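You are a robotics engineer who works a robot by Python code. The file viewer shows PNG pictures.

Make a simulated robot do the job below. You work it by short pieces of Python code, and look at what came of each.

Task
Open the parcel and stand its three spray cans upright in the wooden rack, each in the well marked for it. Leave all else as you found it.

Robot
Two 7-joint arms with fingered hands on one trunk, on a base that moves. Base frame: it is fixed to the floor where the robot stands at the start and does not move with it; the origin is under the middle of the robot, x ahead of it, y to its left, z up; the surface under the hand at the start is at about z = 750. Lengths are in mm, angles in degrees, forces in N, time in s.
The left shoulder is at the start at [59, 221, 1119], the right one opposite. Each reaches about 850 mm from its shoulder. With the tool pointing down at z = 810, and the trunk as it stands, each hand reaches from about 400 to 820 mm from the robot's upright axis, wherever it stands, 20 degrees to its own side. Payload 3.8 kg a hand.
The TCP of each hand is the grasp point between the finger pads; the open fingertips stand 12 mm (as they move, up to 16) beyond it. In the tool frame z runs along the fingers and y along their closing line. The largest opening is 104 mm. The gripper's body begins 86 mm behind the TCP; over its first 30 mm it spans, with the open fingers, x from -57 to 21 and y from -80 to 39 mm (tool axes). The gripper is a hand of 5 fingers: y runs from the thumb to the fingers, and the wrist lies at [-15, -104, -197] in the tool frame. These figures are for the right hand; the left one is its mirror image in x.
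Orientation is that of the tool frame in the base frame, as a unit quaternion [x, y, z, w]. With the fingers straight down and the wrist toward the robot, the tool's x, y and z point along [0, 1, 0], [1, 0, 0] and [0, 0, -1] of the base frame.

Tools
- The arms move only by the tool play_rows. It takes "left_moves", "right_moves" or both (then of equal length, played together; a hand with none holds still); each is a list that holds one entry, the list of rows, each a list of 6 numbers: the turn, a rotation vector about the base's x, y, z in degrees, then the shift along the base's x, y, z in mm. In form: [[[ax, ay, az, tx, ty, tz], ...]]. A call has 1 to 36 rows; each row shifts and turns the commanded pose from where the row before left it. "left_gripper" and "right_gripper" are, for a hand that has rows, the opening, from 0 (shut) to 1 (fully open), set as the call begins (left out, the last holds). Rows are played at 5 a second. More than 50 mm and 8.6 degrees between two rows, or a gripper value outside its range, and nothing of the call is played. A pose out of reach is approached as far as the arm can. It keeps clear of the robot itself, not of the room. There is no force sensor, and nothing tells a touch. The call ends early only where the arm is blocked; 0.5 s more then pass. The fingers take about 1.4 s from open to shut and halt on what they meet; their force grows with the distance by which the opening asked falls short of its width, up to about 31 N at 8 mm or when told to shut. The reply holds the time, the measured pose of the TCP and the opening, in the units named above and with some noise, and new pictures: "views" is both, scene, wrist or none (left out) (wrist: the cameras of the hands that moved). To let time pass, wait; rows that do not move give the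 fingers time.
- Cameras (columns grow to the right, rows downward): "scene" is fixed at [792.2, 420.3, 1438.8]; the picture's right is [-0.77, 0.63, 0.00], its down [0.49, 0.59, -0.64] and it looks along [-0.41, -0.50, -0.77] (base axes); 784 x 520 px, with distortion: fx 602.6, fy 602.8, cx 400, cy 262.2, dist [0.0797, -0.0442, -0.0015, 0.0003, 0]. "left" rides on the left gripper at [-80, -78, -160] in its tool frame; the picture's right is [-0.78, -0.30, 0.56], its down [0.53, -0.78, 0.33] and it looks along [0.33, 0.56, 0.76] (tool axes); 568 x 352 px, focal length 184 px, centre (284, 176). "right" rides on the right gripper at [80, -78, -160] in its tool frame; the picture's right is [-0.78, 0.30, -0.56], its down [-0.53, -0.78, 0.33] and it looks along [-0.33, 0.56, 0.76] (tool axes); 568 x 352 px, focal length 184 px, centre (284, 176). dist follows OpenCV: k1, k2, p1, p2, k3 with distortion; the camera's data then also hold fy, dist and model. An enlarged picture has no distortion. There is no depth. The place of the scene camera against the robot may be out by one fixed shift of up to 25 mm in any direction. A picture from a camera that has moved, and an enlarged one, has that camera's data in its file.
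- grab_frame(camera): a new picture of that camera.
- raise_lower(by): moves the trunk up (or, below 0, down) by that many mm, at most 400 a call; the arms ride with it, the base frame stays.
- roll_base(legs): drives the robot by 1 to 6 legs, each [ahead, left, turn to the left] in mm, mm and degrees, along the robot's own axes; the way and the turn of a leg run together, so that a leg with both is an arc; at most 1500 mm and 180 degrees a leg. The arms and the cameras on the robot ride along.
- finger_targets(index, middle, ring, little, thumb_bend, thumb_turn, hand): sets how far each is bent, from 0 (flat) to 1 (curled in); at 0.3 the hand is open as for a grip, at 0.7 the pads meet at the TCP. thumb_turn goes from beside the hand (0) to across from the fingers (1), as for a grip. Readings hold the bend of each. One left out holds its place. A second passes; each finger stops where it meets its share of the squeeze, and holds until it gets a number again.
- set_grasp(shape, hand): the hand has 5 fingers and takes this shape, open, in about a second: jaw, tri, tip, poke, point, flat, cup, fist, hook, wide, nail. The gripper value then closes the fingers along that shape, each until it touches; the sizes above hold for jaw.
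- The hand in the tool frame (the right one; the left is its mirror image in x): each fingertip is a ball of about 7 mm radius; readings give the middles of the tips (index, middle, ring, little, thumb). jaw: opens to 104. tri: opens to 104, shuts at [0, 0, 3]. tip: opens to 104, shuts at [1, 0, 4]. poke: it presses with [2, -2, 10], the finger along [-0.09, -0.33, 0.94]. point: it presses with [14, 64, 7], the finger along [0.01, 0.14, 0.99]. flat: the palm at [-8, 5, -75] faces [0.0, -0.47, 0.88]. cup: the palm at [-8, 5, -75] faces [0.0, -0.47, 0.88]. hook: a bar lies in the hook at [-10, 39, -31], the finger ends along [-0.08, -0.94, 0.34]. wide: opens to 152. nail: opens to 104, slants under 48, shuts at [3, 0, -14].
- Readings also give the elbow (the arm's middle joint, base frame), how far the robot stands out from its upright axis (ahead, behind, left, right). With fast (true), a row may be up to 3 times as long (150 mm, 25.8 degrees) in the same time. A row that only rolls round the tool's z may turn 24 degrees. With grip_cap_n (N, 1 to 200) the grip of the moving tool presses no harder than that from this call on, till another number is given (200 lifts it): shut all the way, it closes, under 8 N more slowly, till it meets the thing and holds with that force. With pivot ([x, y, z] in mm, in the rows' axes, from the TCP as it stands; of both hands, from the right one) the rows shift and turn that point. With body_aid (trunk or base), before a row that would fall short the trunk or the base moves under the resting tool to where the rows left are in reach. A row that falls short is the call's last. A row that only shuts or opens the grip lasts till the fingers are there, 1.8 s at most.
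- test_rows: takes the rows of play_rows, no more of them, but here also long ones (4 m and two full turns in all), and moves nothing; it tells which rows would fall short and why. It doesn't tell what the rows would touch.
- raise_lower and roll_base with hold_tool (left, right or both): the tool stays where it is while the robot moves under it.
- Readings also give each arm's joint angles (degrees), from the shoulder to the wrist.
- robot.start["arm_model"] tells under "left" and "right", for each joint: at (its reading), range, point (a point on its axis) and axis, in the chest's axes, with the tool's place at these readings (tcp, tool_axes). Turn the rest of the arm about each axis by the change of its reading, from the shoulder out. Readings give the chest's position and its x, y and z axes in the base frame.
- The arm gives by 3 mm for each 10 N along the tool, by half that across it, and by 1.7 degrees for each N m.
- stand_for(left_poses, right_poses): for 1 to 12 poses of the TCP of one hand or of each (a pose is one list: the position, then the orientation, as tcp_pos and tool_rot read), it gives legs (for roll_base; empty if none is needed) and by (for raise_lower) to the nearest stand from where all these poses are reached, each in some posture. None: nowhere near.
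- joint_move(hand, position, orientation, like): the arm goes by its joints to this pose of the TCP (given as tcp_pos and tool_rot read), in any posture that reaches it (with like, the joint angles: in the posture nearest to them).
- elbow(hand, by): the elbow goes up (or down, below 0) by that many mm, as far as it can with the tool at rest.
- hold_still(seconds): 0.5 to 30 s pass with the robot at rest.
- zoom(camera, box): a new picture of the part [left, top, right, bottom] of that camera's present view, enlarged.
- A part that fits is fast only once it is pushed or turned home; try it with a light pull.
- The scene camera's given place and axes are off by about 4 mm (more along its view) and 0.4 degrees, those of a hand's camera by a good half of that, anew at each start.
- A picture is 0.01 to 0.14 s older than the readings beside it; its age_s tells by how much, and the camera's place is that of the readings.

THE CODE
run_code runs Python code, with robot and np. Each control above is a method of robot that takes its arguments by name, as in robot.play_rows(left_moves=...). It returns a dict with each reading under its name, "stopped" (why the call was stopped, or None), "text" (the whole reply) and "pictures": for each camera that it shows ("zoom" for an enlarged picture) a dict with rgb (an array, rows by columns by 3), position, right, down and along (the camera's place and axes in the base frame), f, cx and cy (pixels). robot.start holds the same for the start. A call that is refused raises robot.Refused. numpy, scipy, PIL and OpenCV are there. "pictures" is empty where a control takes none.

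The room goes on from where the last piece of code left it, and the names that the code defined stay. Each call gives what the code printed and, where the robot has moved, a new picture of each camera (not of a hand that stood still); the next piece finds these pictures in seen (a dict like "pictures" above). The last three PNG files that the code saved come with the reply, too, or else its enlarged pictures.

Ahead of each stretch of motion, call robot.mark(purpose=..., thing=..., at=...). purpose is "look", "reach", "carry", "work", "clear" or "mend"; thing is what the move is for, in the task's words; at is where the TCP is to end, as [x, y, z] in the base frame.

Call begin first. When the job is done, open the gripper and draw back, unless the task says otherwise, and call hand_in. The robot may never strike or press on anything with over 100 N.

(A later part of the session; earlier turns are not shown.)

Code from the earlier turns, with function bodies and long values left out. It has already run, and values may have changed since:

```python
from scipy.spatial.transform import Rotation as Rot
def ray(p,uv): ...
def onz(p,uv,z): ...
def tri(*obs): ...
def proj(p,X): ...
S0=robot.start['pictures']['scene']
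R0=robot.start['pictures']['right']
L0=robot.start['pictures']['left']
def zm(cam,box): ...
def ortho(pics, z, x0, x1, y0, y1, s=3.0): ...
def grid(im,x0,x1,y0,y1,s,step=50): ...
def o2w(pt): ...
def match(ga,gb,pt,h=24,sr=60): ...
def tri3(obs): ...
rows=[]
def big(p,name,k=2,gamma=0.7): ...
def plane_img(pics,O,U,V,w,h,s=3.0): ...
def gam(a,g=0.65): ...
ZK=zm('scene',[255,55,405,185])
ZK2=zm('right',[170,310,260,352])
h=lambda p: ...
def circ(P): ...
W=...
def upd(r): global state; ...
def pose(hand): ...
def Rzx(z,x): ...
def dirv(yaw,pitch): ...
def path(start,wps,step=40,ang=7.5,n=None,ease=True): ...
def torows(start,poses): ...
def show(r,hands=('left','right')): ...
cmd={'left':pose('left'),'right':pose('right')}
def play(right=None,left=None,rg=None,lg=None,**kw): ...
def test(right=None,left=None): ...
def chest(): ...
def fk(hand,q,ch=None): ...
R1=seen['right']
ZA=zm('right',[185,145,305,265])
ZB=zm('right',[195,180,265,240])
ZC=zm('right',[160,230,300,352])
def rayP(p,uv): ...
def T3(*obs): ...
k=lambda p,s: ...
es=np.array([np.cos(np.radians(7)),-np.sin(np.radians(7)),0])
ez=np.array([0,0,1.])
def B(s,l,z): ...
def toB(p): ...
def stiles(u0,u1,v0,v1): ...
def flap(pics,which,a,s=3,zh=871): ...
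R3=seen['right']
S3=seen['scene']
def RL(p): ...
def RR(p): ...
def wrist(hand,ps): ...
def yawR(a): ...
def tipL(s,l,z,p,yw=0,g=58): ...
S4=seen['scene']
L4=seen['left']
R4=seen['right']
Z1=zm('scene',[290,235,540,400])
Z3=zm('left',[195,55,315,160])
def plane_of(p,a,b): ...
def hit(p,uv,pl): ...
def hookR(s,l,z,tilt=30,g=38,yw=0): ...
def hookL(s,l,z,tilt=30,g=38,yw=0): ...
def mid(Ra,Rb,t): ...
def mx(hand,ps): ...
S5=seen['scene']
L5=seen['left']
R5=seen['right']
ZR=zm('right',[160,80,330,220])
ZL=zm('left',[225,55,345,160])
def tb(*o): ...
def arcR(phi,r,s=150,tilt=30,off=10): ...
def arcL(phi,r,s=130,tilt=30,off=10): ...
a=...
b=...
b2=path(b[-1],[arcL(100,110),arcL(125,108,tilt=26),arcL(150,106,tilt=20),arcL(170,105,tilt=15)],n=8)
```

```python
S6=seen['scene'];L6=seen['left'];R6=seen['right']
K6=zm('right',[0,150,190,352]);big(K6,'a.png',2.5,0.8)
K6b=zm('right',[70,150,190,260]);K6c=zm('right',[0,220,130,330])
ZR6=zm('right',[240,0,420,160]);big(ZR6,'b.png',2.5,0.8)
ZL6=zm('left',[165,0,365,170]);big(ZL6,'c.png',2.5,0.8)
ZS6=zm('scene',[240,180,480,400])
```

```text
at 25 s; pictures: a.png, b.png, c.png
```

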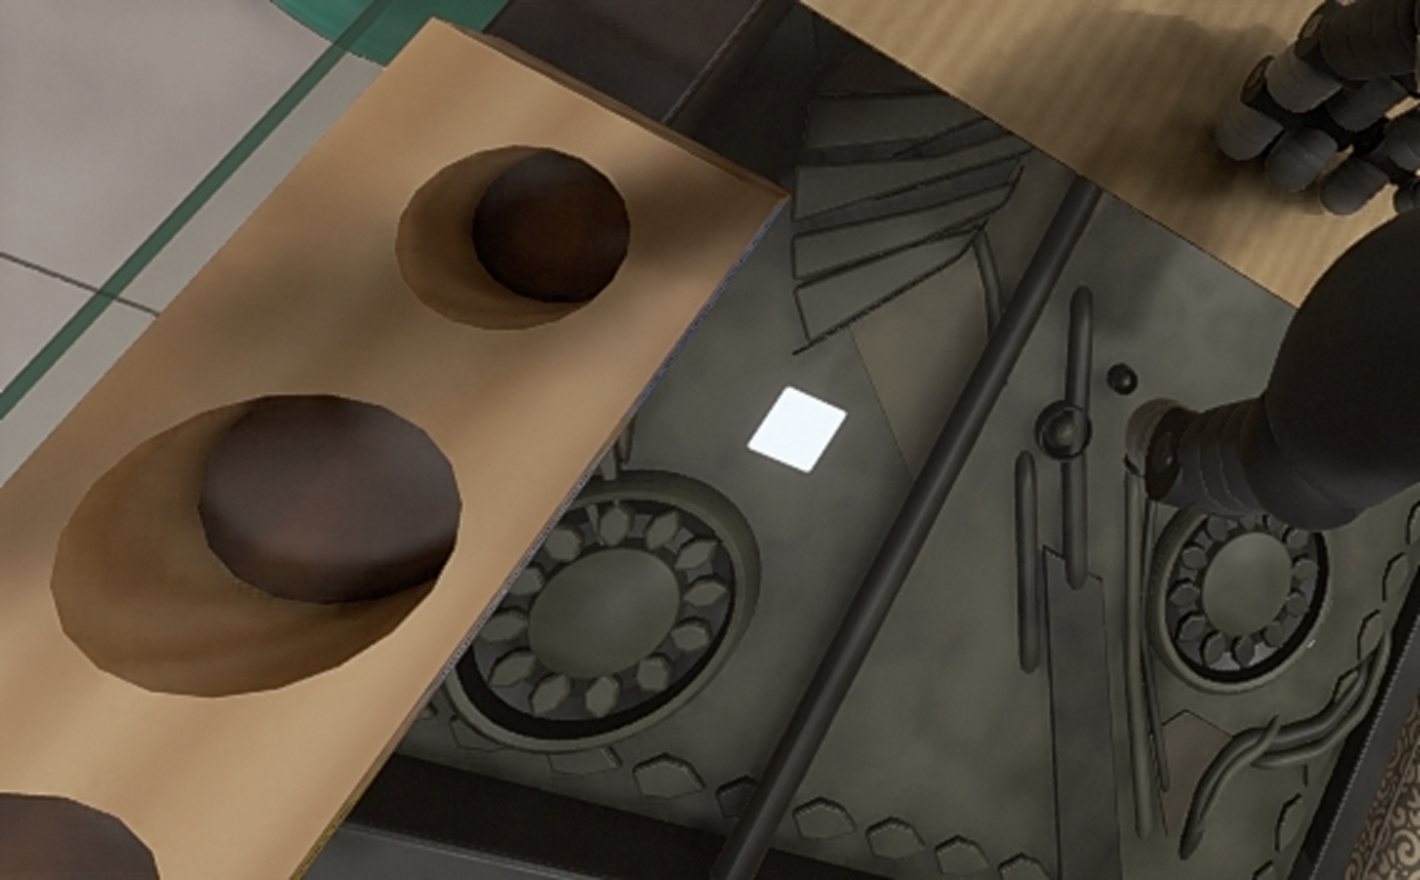

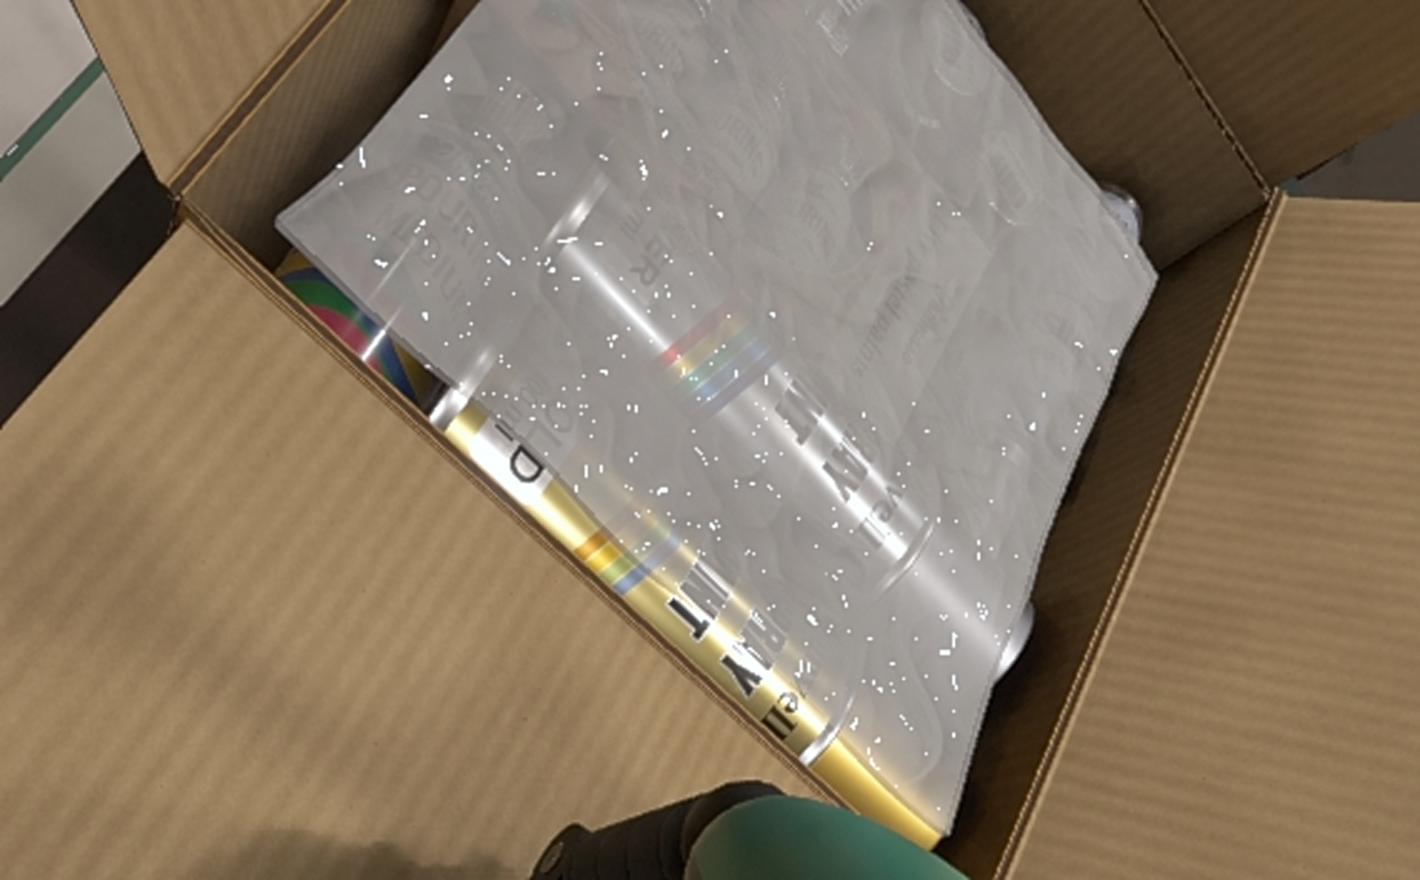

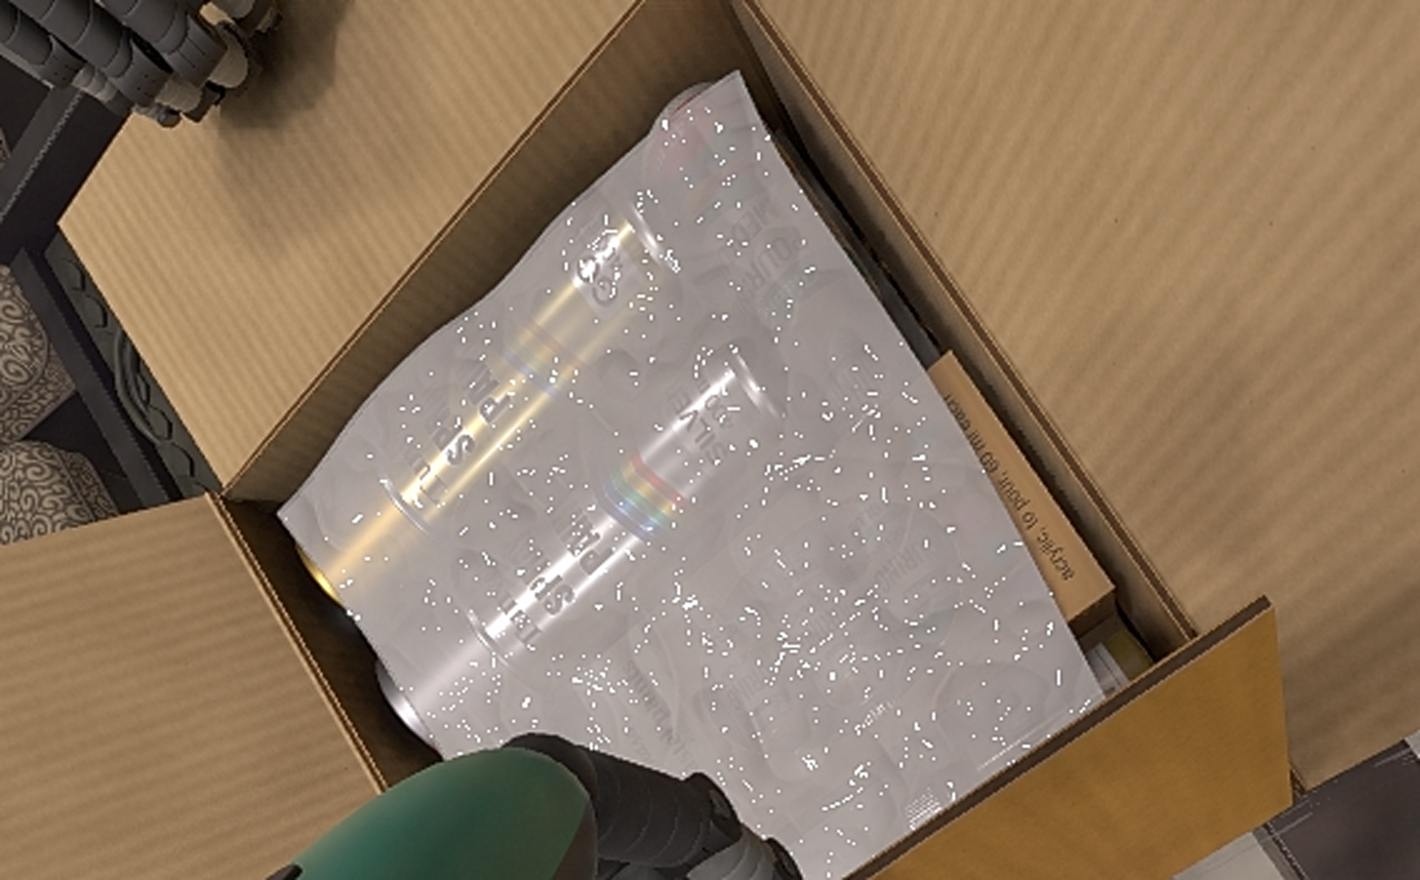

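```python
robot.mark(purpose='work',thing='left inner flap of the parcel',at=[float(v) for v in b2[-1][0]])
r=play(left=b2)
```

```text
left err [-1.8 -1.4 -0.5] 0.15
t 27.1 stopped None
left [540.9, 419.1, 904.3] [0.989, -0.061, 0.007, -0.131] open 60.6 q [-56.7, 125.1, 50.3, 62.9, 133.4, -81.8, -99.6] elbow [238.2, 443.7, 1175.8]
at 27 s; pictures: scene, left
```

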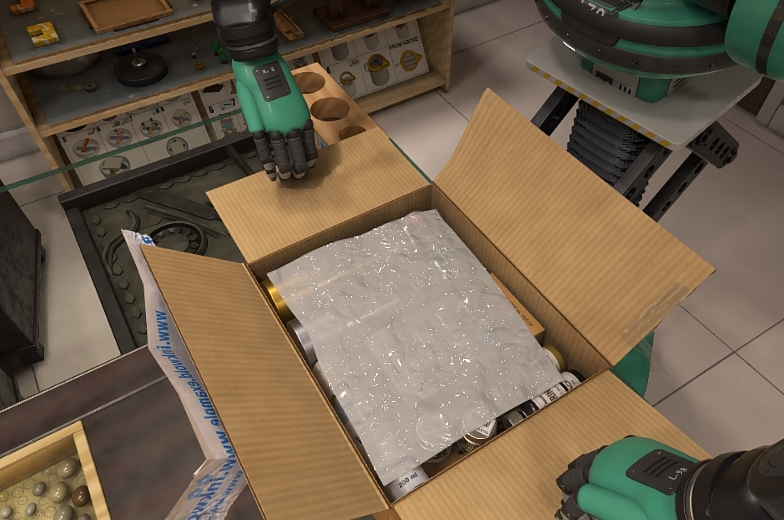

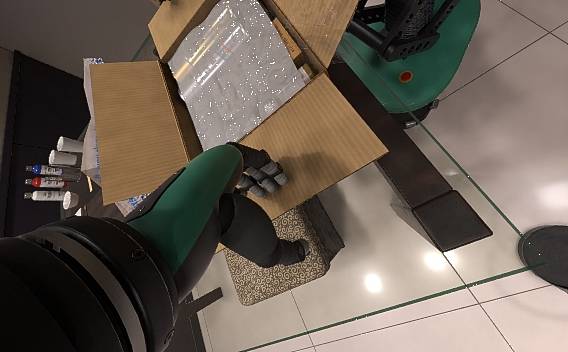

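```python
S7=seen['scene'];L7=seen['left']
ZS7=zm('scene',[370,330,600,515]);big(ZS7,'a.png',2,0.8)
ZS7b=zm('scene',[245,185,560,420]);big(ZS7b,'b.png',2,0.9)
ZL7=zm('left',[160,0,330,150]);big(ZL7,'c.png',2.5,0.8)
```

```text
at 27 s; pictures: a.png, b.png, c.png
```

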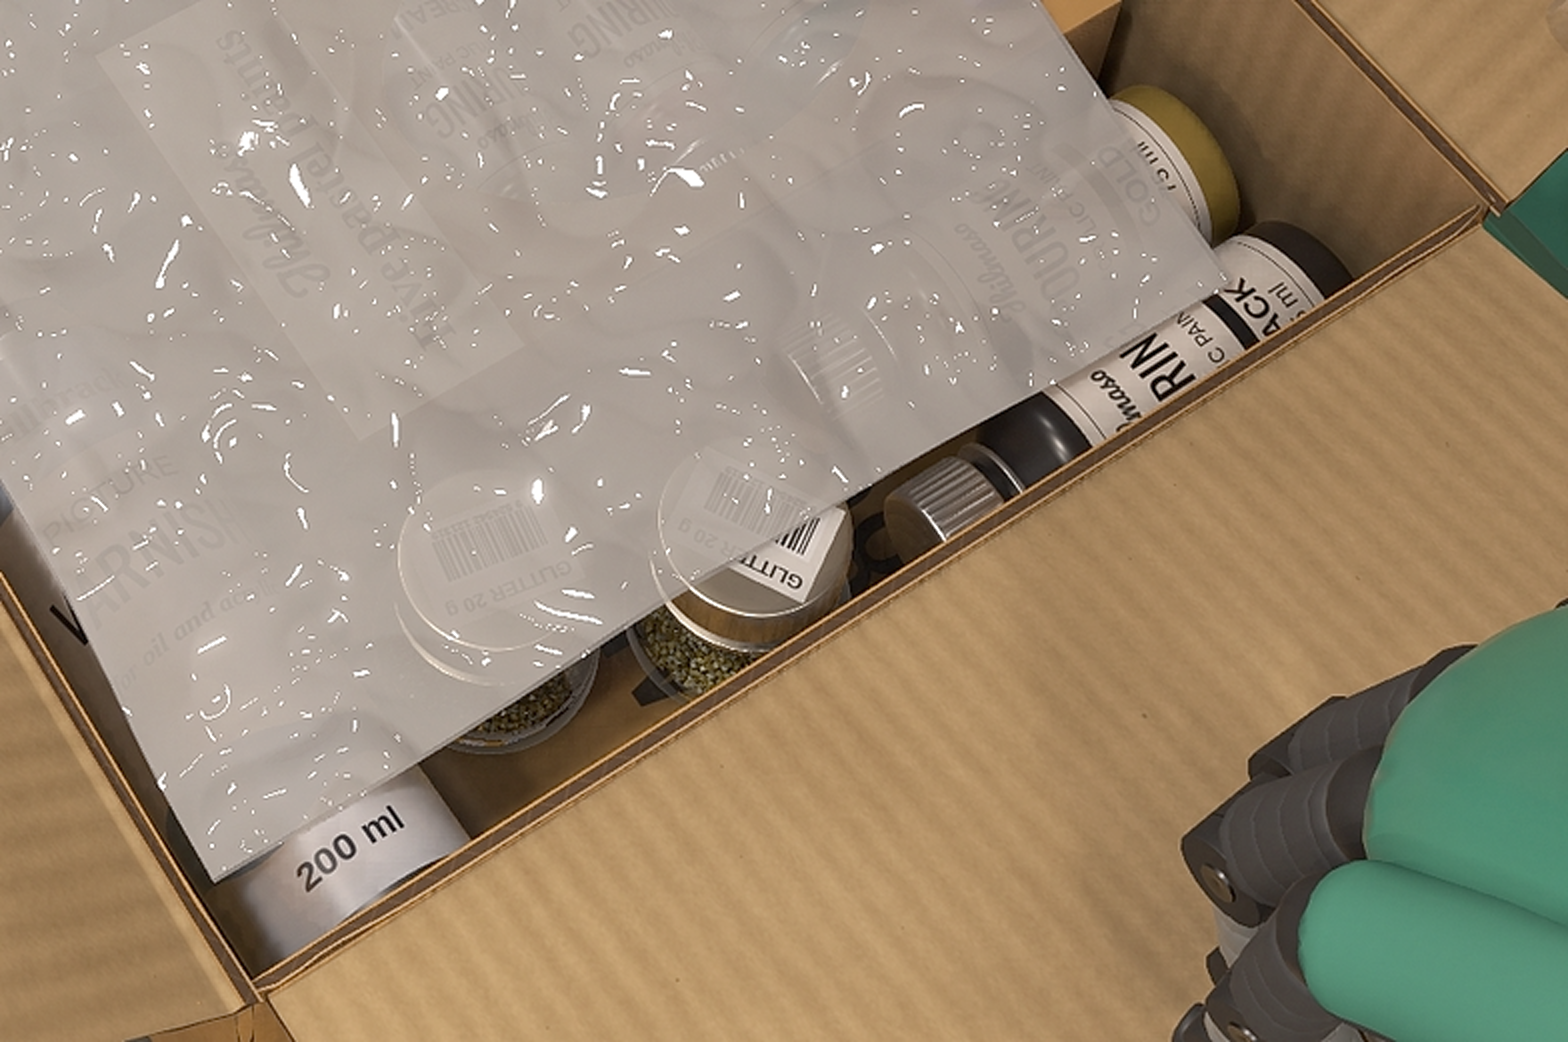

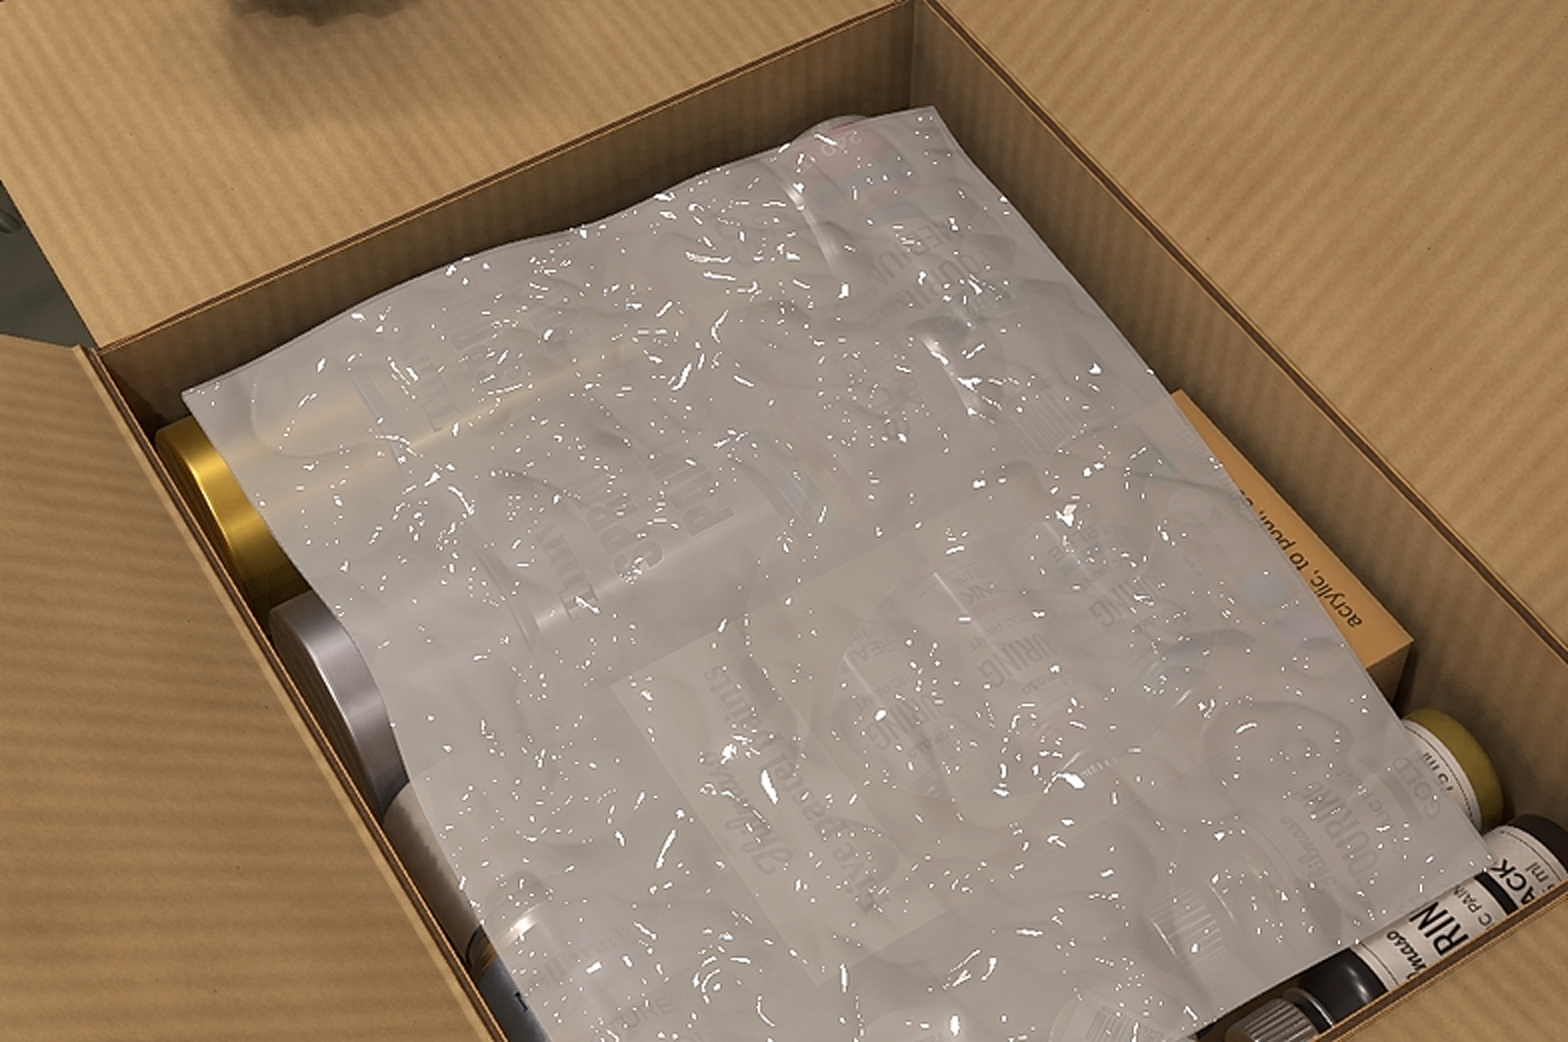

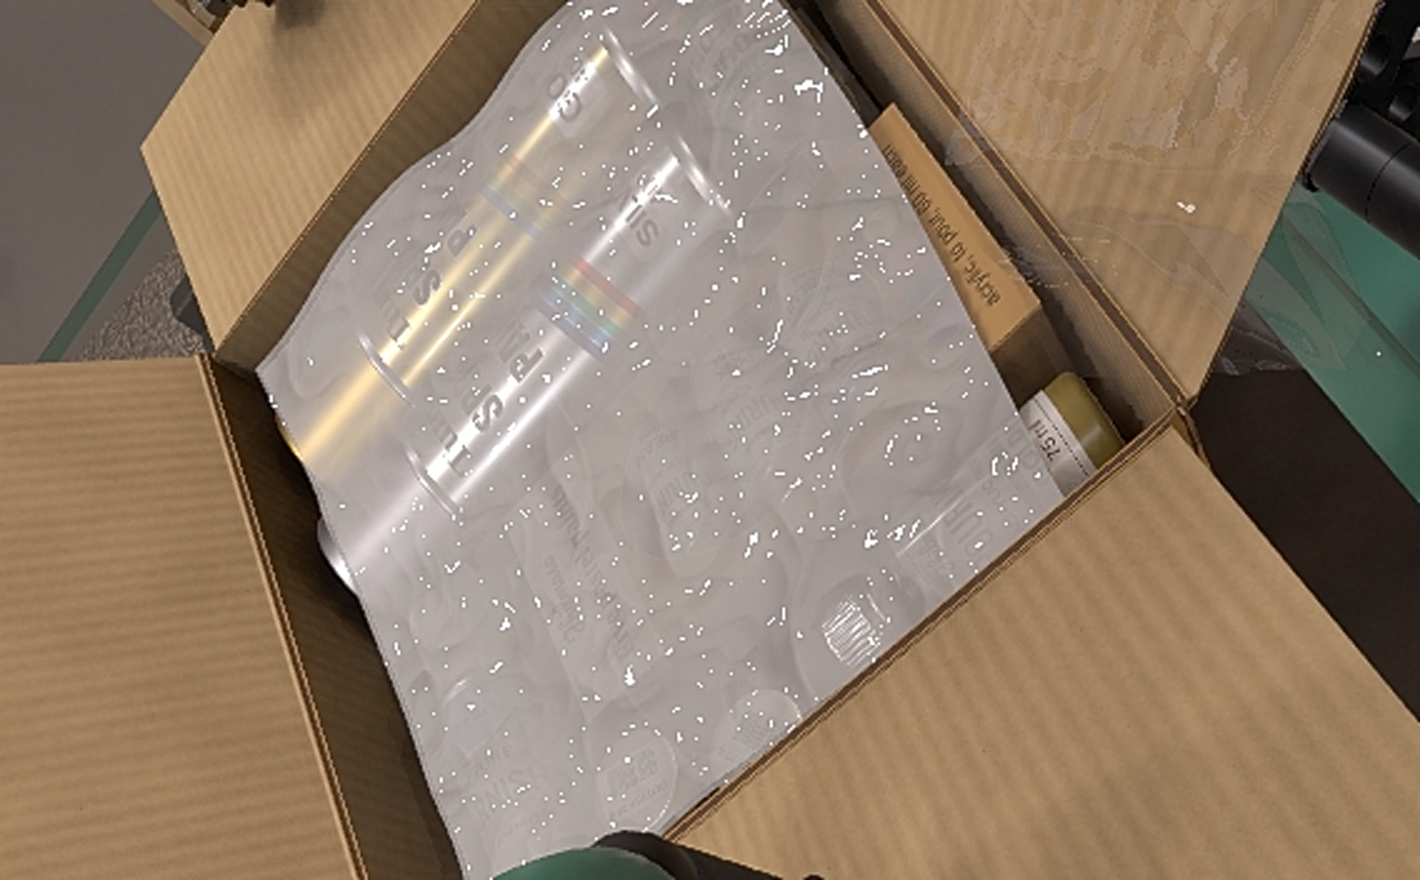

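```python
from scipy.optimize import least_squares
def camrot(p): return np.c_[p['right'],p['down'],p['along']]
def which(p): 
    return p.get('cam')
def tag(name,*ps):
    for p in ps: p['cam']=name
tag('scene',S0,ZK,S3,S4,S5,S6,S7,ZS6,ZS7,ZS7b,Z1);tag('right',R0,R1,ZA,ZB,ZC,ZK2,R3,R4,R5,R6,ZR,K6,K6b,K6c,ZR6);tag('left',L0,L4,L5,L6,L7,Z3,ZL,ZL6,ZL7)
def ob(p,uv):  # observation: cam name, nominal position, nominal rotation, direction in cam frame
    o,d=ray(p,uv);C=camrot(p);U,_,Vt=np.linalg.svd(C);C=U@Vt
    return (p['cam'],o,C,C.T@d)
def obP(p,P):
    o=np.array(p['position']);d=P-o;d/=np.linalg.norm(d);C=camrot(p);U,_,Vt=np.linalg.svd(C);C=U@Vt
    return (p['cam'],o,C,C.T@d)
tracks=[]
for pt,a_,b_ in rows:
    o=[obP(S0,o2w(pt))]
    if a_: o.append(obP(R0,o2w(a_)))
    if b_: o.append(obP(L0,o2w(b_)))
    if len(o)>=2:
        X,rs=tri3([(q[1],q[1]+q[2]@q[3]) for q in o])
        if 866<X[2]<877 and max(np.linalg.norm(e) for e in rs)<6 and (len(o)==3 or np.linalg.norm(rs[0])<2.7): tracks.append((o,0.5))
print(len(tracks))
tracks=tracks[::2]
k25=lambda p:k(p,2.5)
T=[[obP(R0,o2w((1250,698))),ob(ZB,h((608,472)))],
[obP(R0,o2w((1063,441))),ob(ZB,h((351,111))),obP(S0,o2w((1080,429))),obP(L0,o2w((1068,428)))],
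[obP(R0,o2w((1065,689))),ob(ZB,h((165,663))),obP(S0,o2w((1086,686)))],
[ob(ZK,h((860,820))),ob(ZK2,h((543,577))),ob(K6,k25((784,198)))],
[ob(ZK,h((880,1007))),ob(ZK2,h((452,451)))],
[ob(ZK,h((1263,660))),ob(K6,k25((433,17)))],
[ob(ZR,k25((318,328))),ob(ZL,h((753,156))),ob(Z1,h((1268,241))),ob(ZS7b,h((1183,390))),ob(ZL6,k25((950,351))),ob(ZL7,k25((894,103)))],
[ob(ZS7b,h((1414,639))),ob(ZL6,k25((1114,590))),ob(ZL7,k25((1040,304)))],
[ob(ZR,k25((1017,781))),ob(Z1,h((459,657))),ob(ZS7b,h((610,683)))],
[ob(ZR,k25((233,332))),ob(ZL,h((714,58))),ob(Z1,h((1276,92))),ob(Z3,h((781,575)))],
[ob(ZR,k25((419,82))),ob(ZL,h((848,249))),ob(Z1,h((1454,274))),ob(Z3,h((652,593)))],
[ob(Z1,h((57,700))),ob(Z3,h((413,130)))],
[ob(ZS7b,h((933,106))),ob(ZL6,k25((738,70))),ob(ZR6,k25((274,219)))],
[ob(ZS7b,h((182,391))),ob(ZL6,k25((278,513))),ob(ZR6,k25((950,835))),ob(ZL7,k25((256,371)))],
[ob(ZS7,h((214,880))),ob(ZR6,k25((1159,275)))],
]
tracks+= [(o,0.5) for o in T]
CN=['scene','left','right']
def adj(o,par):
    i=CN.index(o[0]);t=par[6*i:6*i+3];w=Rot.from_rotvec(np.radians(par[6*i+3:6*i+6])).as_matrix()
    return o[1]+o[2]@t,o[2]@w@o[3]
def solveX(os,par):
    rr=[adj(o,par) for o in os];X,rs=tri3([(o,o+d) for o,d in rr]);return X,rs
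def res(par):
    out=[]
    for os,sg in tracks:
        X,rs=solveX(os,par);out+=list(np.concatenate(rs)/sg)
    out+=list(par[0:3]/12)+list(par[3:6]/0.35)+list(par[6:9]/1.5)+list(par[9:12]/0.2)+list(par[12:15]/1.5)+list(par[15:18]/0.2)
    return np.array(out)
sol=least_squares(res,np.zeros(18),loss='soft_l1');PAR=sol.x
np.set_printoptions(precision=2)
print(PAR.reshape(3,6))
np.set_printoptions(precision=1)
for os in T:
    X,rs=solveX(os,PAR);print(X,toB(X),[round(float(np.linalg.norm(e)),1) for e in rs])
```

```text
102
[[ 0.84  2.59 19.19  0.2   0.02  0.28]
 [-0.7   0.52 -2.4  -0.03  0.06 -0.11]
 [ 1.2  -0.38  1.1   0.16 -0.03  0.57]]
[489.6 -76.3 873.4] [127.8 -26.9 873.4] [0.2, 0.2]
[575.1 -14.8 872.3] [205.2  44.5 872.3] [0.4, 0.7, 0.2, 0.4]
[493.1 -15.5 873.7] [123.9  33.8 873.7] [0.3, 0.4, 0.3]
[ 389.9 -218.5  802.5] [  46.2 -180.2  802.5] [0.2, 0.6, 0.4]
[ 388.7 -220.4  751.5] [  45.3 -182.3  751.5] [0.2, 0.2]
[ 298.6 -206.9  802.1] [ -45.8 -179.8  802.1] [0.0, 0.0]
[390.9 114.7 832.2] [  6.6 150.6 832.2] [0.3, 0.8, 0.4, 0.4, 0.2, 0.7]
[405.  213.9 833.2] [  8.5 250.8 833.2] [0.2, 0.5, 0.5]
[575.9  89.7 832. ] [193.2 148.4 832. ] [0.2, 0.2, 0.1]
[386.8 106.9 867.2] [  3.5 142.4 867.2] [0.4, 0.5, 0.1, 0.5]
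[393.7 160.8 867. ] [  3.8 196.7 867. ] [0.1, 0.6, 0.6, 0.7]
[646.9  71.9 867.5] [265.9 139.4 867.5] [0.1, 0.1]
[380.8  -4.1 847.2] [ 11.1  31.5 847.2] [0.4, 0.5, 0.1]
[618.7 -42.9 860.1] [251.9  22.  860.1] [0.4, 1.5, 0.4, 1.0]
[663.2 238.  837.9] [261.8 306.1 837.9] [0.1, 0.1]
at 27 s; pictures: none, as the robot has not moved
```

```python
def fix(p,name=None):
    name=name or p['cam'];i=CN.index(name);C=camrot(p);U,_,Vt=np.linalg.svd(C);C=U@Vt
    t=PAR[6*i:6*i+3];w=Rot.from_rotvec(np.radians(PAR[6*i+3:6*i+6])).as_matrix();C2=C@w
    q=dict(p);q['position']=np.array(p['position'])+C@t;q['right'],q['down'],q['along']=C2[:,0],C2[:,1],C2[:,2];q['cam']=name;return q
def zf(cam,box): return fix(zm(cam,box),cam)
fZK=fix(ZK);fK6=fix(K6)
zt=802.3
for n,ps in W.items(): print(n,circ([onz(fZK,h(p),zt) for p in ps]))
W2={'varnish':[(395,243),(630,228),(520,145),(503,329),(430,172),(595,300)],'silver':[(51,585),(462,510),(310,394),(210,697),(125,455),(395,612),(95,668),(420,428)]}
for n,ps in W2.items(): print(n,circ([onz(fK6,k25(p),zt) for p in ps]))
for n,p in dict(c1=(860,820),c2=(1263,660),c3=(683,60),c4=(315,182)).items(): print(n,onz(fZK,h(p),zt))
# box rim inner corners
print('NR',tb((fix(ZS7b),h((917,2))),(fix(ZR6),k25((183,200)))))
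print('FR',tb((fix(ZS7b),h((97,357))),(fix(ZL6),k25((222,497))),(fix(ZL7),k25((213,357)))))
print('FL',tb((fix(ZS7),h((255,985))),(fix(ZR6),k25((1275,192)))))
print('NL',tb((fix(ZS7),h((1485,207))),(fix(ZL7),k25((1176,410)))))
print('sheet NL',tb((fix(ZS7),h((1232,283))),(fix(ZS7b),h((1492,867)))) if 0 else '')
# sheet near edge: scene curve against left-camera curve
def curve_tri(pa,ca,pb,cb):
    ca=np.array(ca,float);cb=np.array(cb,float);out=[]
    tt=np.linspace(0,len(cb)-1,300);cbb=np.c_[np.interp(tt,np.arange(len(cb)),cb[:,0]),np.interp(tt,np.arange(len(cb)),cb[:,1])]
    rb=[ray(pb,c) for c in cbb]
    for c in ca:
        o,d=ray(pa,c);best=None
        for j,(o2,d2) in enumerate(rb):
            n=np.cross(d,d2);e=abs((o2-o)@n)/np.linalg.norm(n)
            if best is None or e<best[0]: best=(e,j)
        o2,d2=rb[best[1]];X,_=tri3([(o,o+d),(o2,o2+d2)]);out.append((toB(X).round(1),round(best[0],1)))
    return out
print(curve_tri(fix(ZS7b),[h(p) for p in [(1020,217),(1170,395),(1270,530),(1368,668),(1405,725),(1490,865)]],fix(ZL7),[k25(p) for p in [(780,0),(866,127),(935,245),(990,353),(1020,412),(1066,497)]]))
print(curve_tri(fix(ZS7b),[h(p) for p in [(330,320),(450,262),(580,225),(700,175),(790,142)]],fix(ZR6),[k25(p) for p in [(274,219),(365,315),(450,385),(560,490),(660,590),(760,680),(850,765),(950,835)]]))
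```

```text
varnish (array([ 339.1, -250.8]), np.float64(47.86734593667437))
silver (array([ 328.3, -331.6]), np.float64(68.10774801219469))
gold (array([ 316.4, -421.2]), np.float64(67.31336234417695))
varnish (array([ 338.7, -250.3]), np.float64(47.834548780824754))
silver (array([ 327.4, -330.1]), np.float64(66.5261167032961))
c1 [ 390.  -218.4  802.3]
c2 [ 298.8 -206.7  802.3]
c3 [ 264.3 -462.   802.3]
c4 [ 355.6 -473.8  802.3]
NR (array([ -0.6,   5.1, 864. ]), [0.1, 0.1])
FR (array([266.7,   2.4, 865.2]), [0.4, 0.8, 0.7])
FL (array([270.5, 333.3, 867.8]), [0.4, 0.4])
NL (array([  4.8, 336.5, 868.8]), [0.2, 0.2])
sheet NL 
[(array([ 13.5,  78.8, 837.9]), np.float64(7.1)), (array([ 18.5, 158. , 845. ]), np.float64(0.0)), (array([ 21.5, 206.2, 839.4]), np.float64(0.2)), (array([ 26.5, 252.9, 836.4]), np.float64(0.1)), (array([ 28.7, 270.3, 834.3]), np.float64(0.0)), (array([ 34.1, 309.2, 832.8]), np.float64(6.8))]
[(array([205.9,  18.4, 857.8]), np.float64(0.1)), (array([168. ,  18.1, 858.8]), np.float64(0.1)), (array([128.1,  21.9, 854.4]), np.float64(0.2)), (array([ 88.7,  23.7, 854.5]), np.float64(0.1)), (array([ 58.4,  25.2, 852.9]), np.float64(0.0))]
at 27 s; pictures: none, as the robot has not moved
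```

```python
RLd=Rzx(-ez,es)
p1,Q1=cmd['left'];print(toB(p1))
pin=(B(100,200,843),RLd)
b=path(cmd['left'],[(B(120,440,975),mid(Q1,RLd,0.2)),(B(112,365,1025),mid(Q1,RLd,0.5)),(B(104,250,985),mid(Q1,RLd,0.85)),(B(100,201,900),RLd),(B(100,200,862),RLd)],step=42)+[(B(100,200,852),RLd),(B(100,200,846),RLd),pin]
print(len(b),mx('left',b))
r=test(left=b+[(B(100,215,950),RLd),(B(90,300,1080),RLd),(B(60,520,1100),RLd)])
```

```text
[120.  472.6 904.8]
15 (np.float64(1.9), np.float64(42.3))
every row is in reach
left fingertips at the last pose, as now bent (base frame): [[477.0, 437.0, 1096.0], [494.0, 435.0, 1096.0], [510.0, 432.0, 1100.0], [525.0, 426.0, 1113.0], [493.0, 512.0, 1097.0]]
at 27 s; pictures: scene
```

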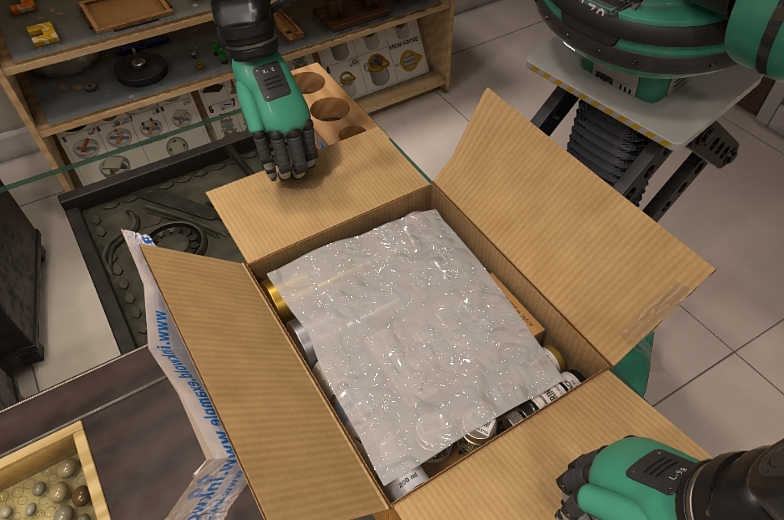

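```python
robot.mark(purpose='reach',thing='plastic sheet over the goods',at=[float(v) for v in pin[0]])
r=play(left=b,lg=0.69)
print(r['left_fingertips'],toB(pose('left')[0]))
```

```text
left err [-0.7 -1.1  1.1] 0.25
t 30.5 stopped None
left [488.9, 151.2, 844.1] [0.998, -0.062, 0.0, 0.002] open 69.6 q [-62.6, 131.1, 53.9, 94.6, 140.4, -51.8, -78.3] elbow [265.4, 421.9, 1166.6]
[[-6.0, 43.1, 3.5], [11.3, 41.0, 4.3], [27.0, 43.7, 0.1], [42.2, 45.3, -13.6], [0.1, -43.7, 2.3]] [ 99.4 198.8 844.1]
at 31 s; pictures: scene, left
```

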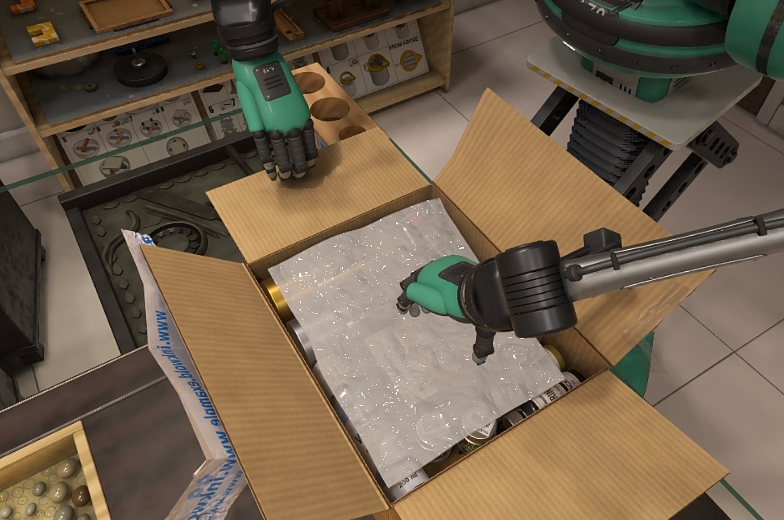

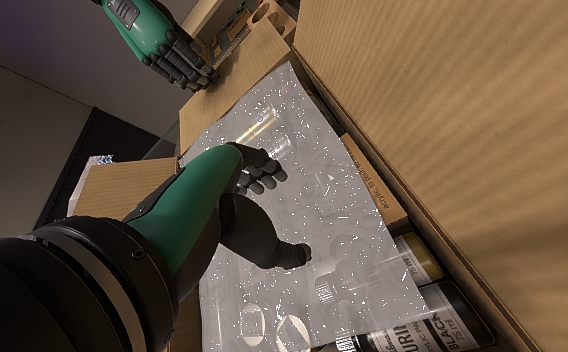

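```python
robot.mark(purpose='work',thing='plastic sheet over the goods',at=[float(v) for v in pin[0]])
r=play(left=[cmd['left']],lg=0.0)
print(r['left_fingertips'],toB(pose('left')[0]),r['left_bend'])
big(zm('left',[200,100,360,280]),'a.png',2,0.8)
big(zm('scene',[350,230,540,400]),'b.png',1.5,0.8)
```

```text
left err [-1.  -1.   1.1] 0.25
t 31.3 stopped None
left [488.6, 151.3, 844.1] [0.998, -0.062, 0.0, 0.002] open 55.7 q [-62.6, 131.0, 53.9, 94.8, 140.4, -51.8, -78.3] elbow [265.7, 426.6, 1167.1]
[[-6.1, 35.0, 4.5], [11.2, 35.8, 4.1], [26.9, 32.9, -0.1], [42.2, 32.2, -12.0], [0.0, -34.8, 3.3]] [ 99.1 198.9 844.1] [0.49, 0.49, 0.49, 0.53, 0.49, 1.0]
at 32 s; pictures: scene, left, a.png, b.png
```

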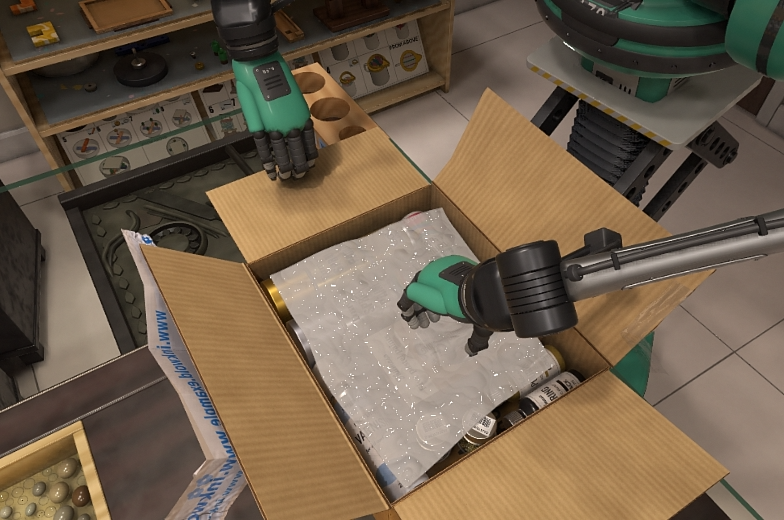

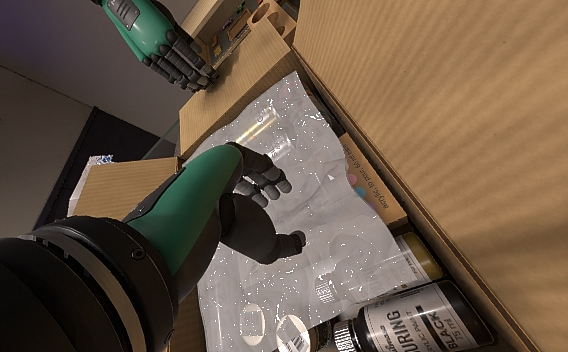

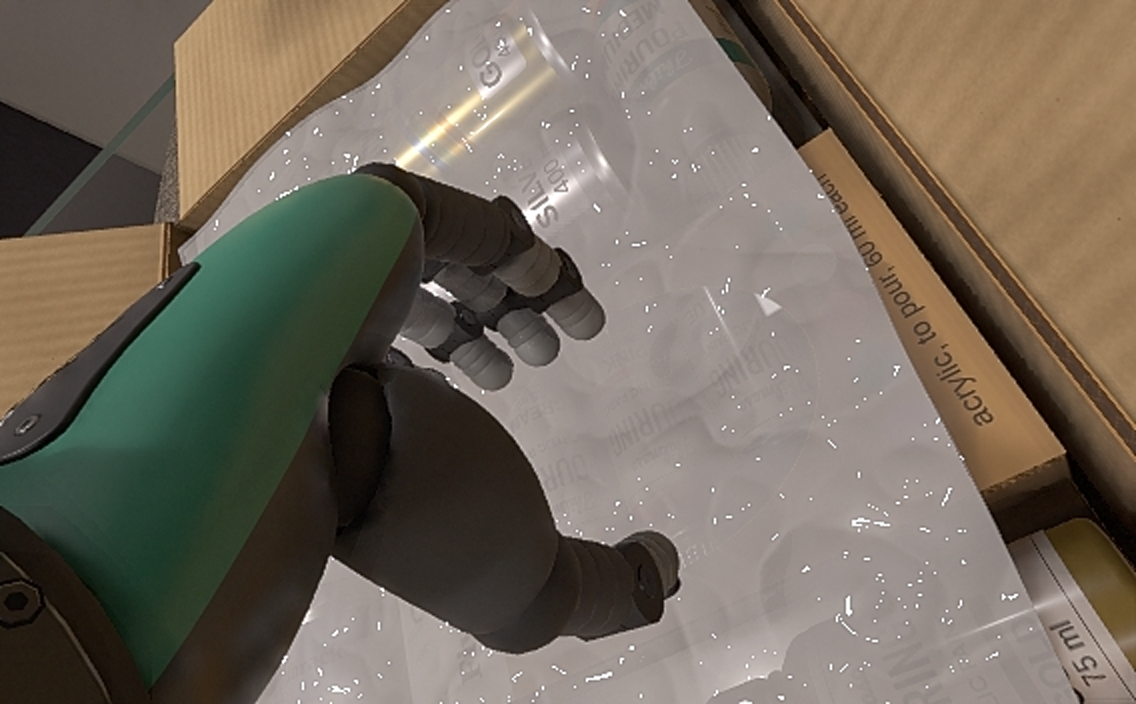

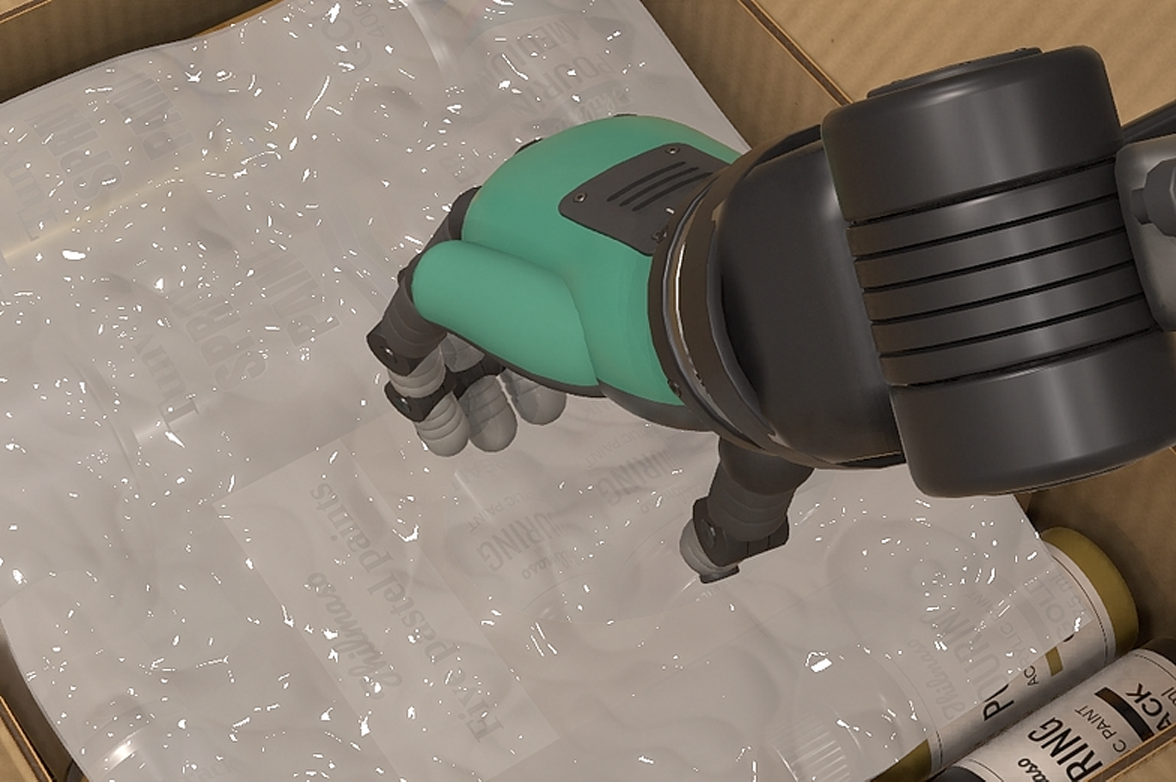

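```python
r=play(left=[cmd['left']]*5)
print(r['left_fingertips'],toB(pose('left')[0]),r['left_bend'])
big(zm('left',[200,100,360,280]),'a.png',2,0.8)
```

```text
left err [-0.1 -1.3  1.2] 0.36
t 36.1 stopped None
left [489.5, 151.0, 844.2] [0.998, -0.061, 0.003, 0.001] open 0.0 q [-62.4, 131.0, 53.8, 94.8, 140.3, -51.8, -78.2] elbow [265.7, 426.6, 1167.1]
[[-6.5, 3.8, 4.1], [12.1, 4.2, 5.0], [26.7, -1.0, 0.8], [42.7, 2.2, -11.8], [-0.2, -12.6, 4.3]] [100.  198.7 844.2] [0.69, 0.7, 0.72, 0.72, 0.68, 1.0]
at 36 s; pictures: scene, left, a.png
```

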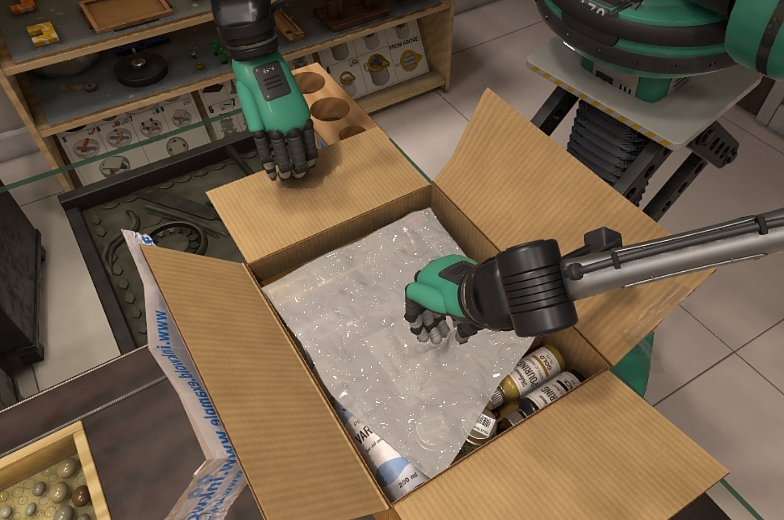

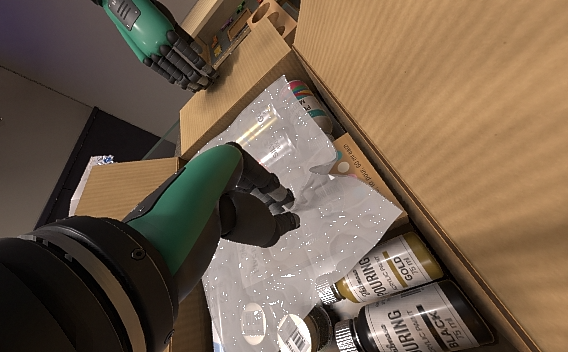

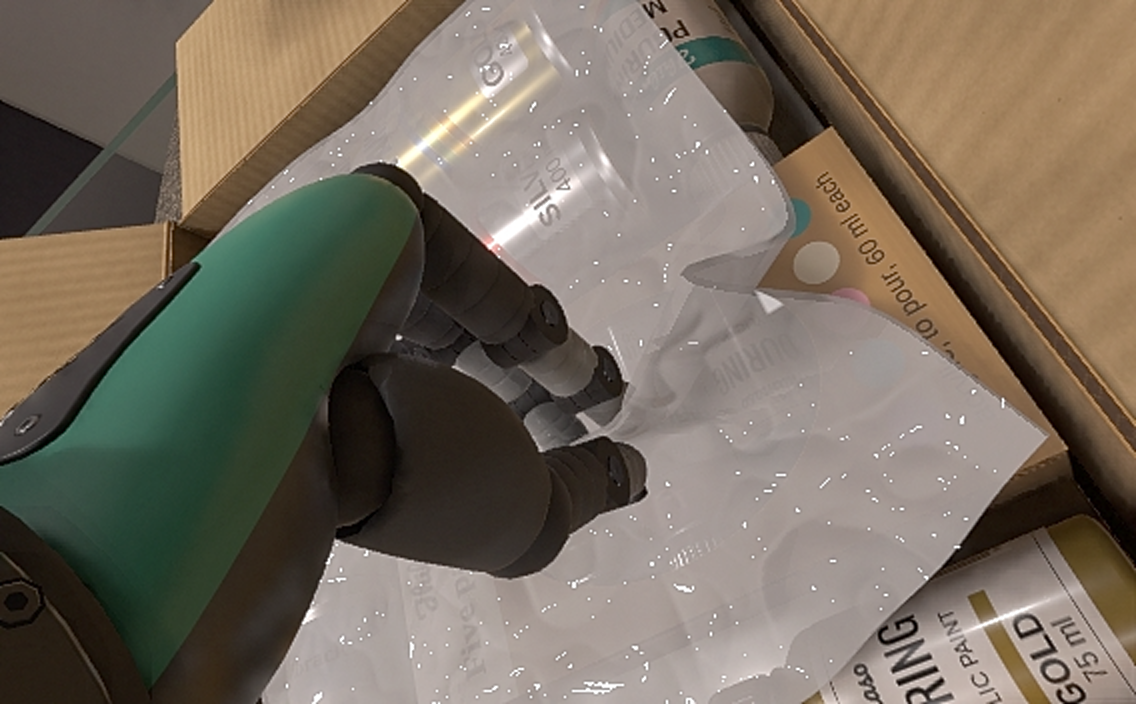

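```python
robot.mark(purpose='carry',thing='plastic sheet over the goods',at=[float(v) for v in B(60,520,1100)])
r=play(left=[(B(100,200,z),RLd) for z in (848,856,868,884,902,920,932)])
print(r['left_fingertips'])
```

```text
left err [-1.5 -1.2 -1.5] 0.16
t 37.9 stopped None
left [488.1, 151.1, 930.5] [0.998, -0.061, 0.001, 0.001] open 0.0 q [-52.9, 129.1, 56.2, 96.6, 141.8, -60.3, -71.9] elbow [248.2, 431.7, 1197.8]
[[-6.5, 3.8, 4.1], [12.1, 4.2, 5.0], [26.7, -1.0, 0.8], [42.7, 2.2, -11.8], [-0.2, -12.6, 4.3]]
at 38 s; pictures: scene, left
```

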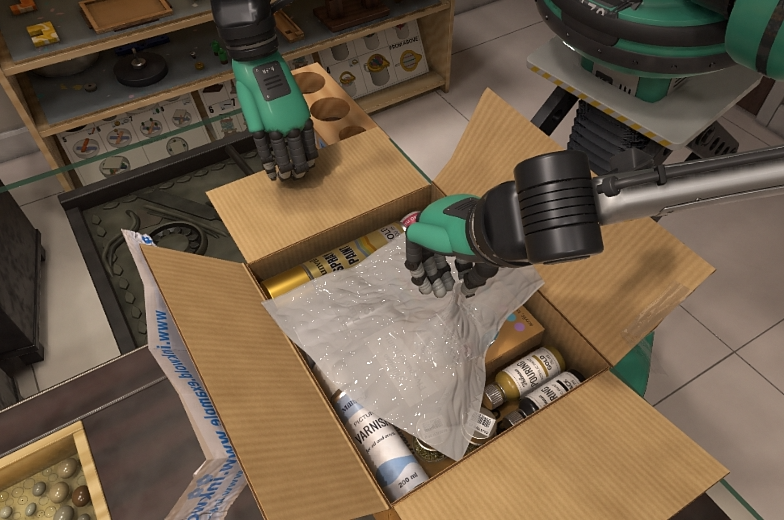

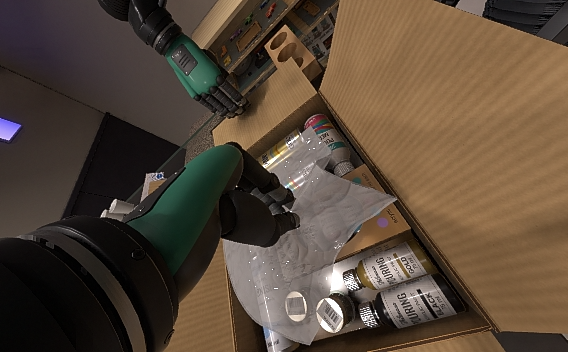

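```python
hold=(B(70,500,1130),RLd)
b=path(cmd['left'],[(B(100,215,1040),RLd),(B(92,300,1135),RLd),(B(80,410,1150),RLd),hold],step=36)
print(len(b),mx('left',b));r=test(left=b)
if 'every row' in r['text']:
    robot.mark(purpose='carry',thing='plastic sheet over the goods',at=[float(v) for v in hold[0]])
    r=play(left=b)
```

```text
14 (np.float64(0.0), np.float64(38.0))
every row is in reach
left fingertips at the last pose, as now bent (base frame): [[488.0, 450.0, 1126.0], [507.0, 447.0, 1125.0], [522.0, 450.0, 1129.0], [538.0, 445.0, 1142.0], [497.0, 465.0, 1126.0]]
left err [-0.4 -2.   0.3] 0.26
t 41.3 stopped None
left [496.0, 451.7, 1130.3] [0.998, -0.061, 0.001, 0.002] open 0.0 q [-37.3, 133.4, 36.9, 36.4, 158.1, -115.6, -105.2] elbow [230.4, 420.3, 1246.6]
at 41 s; pictures: scene, left
```

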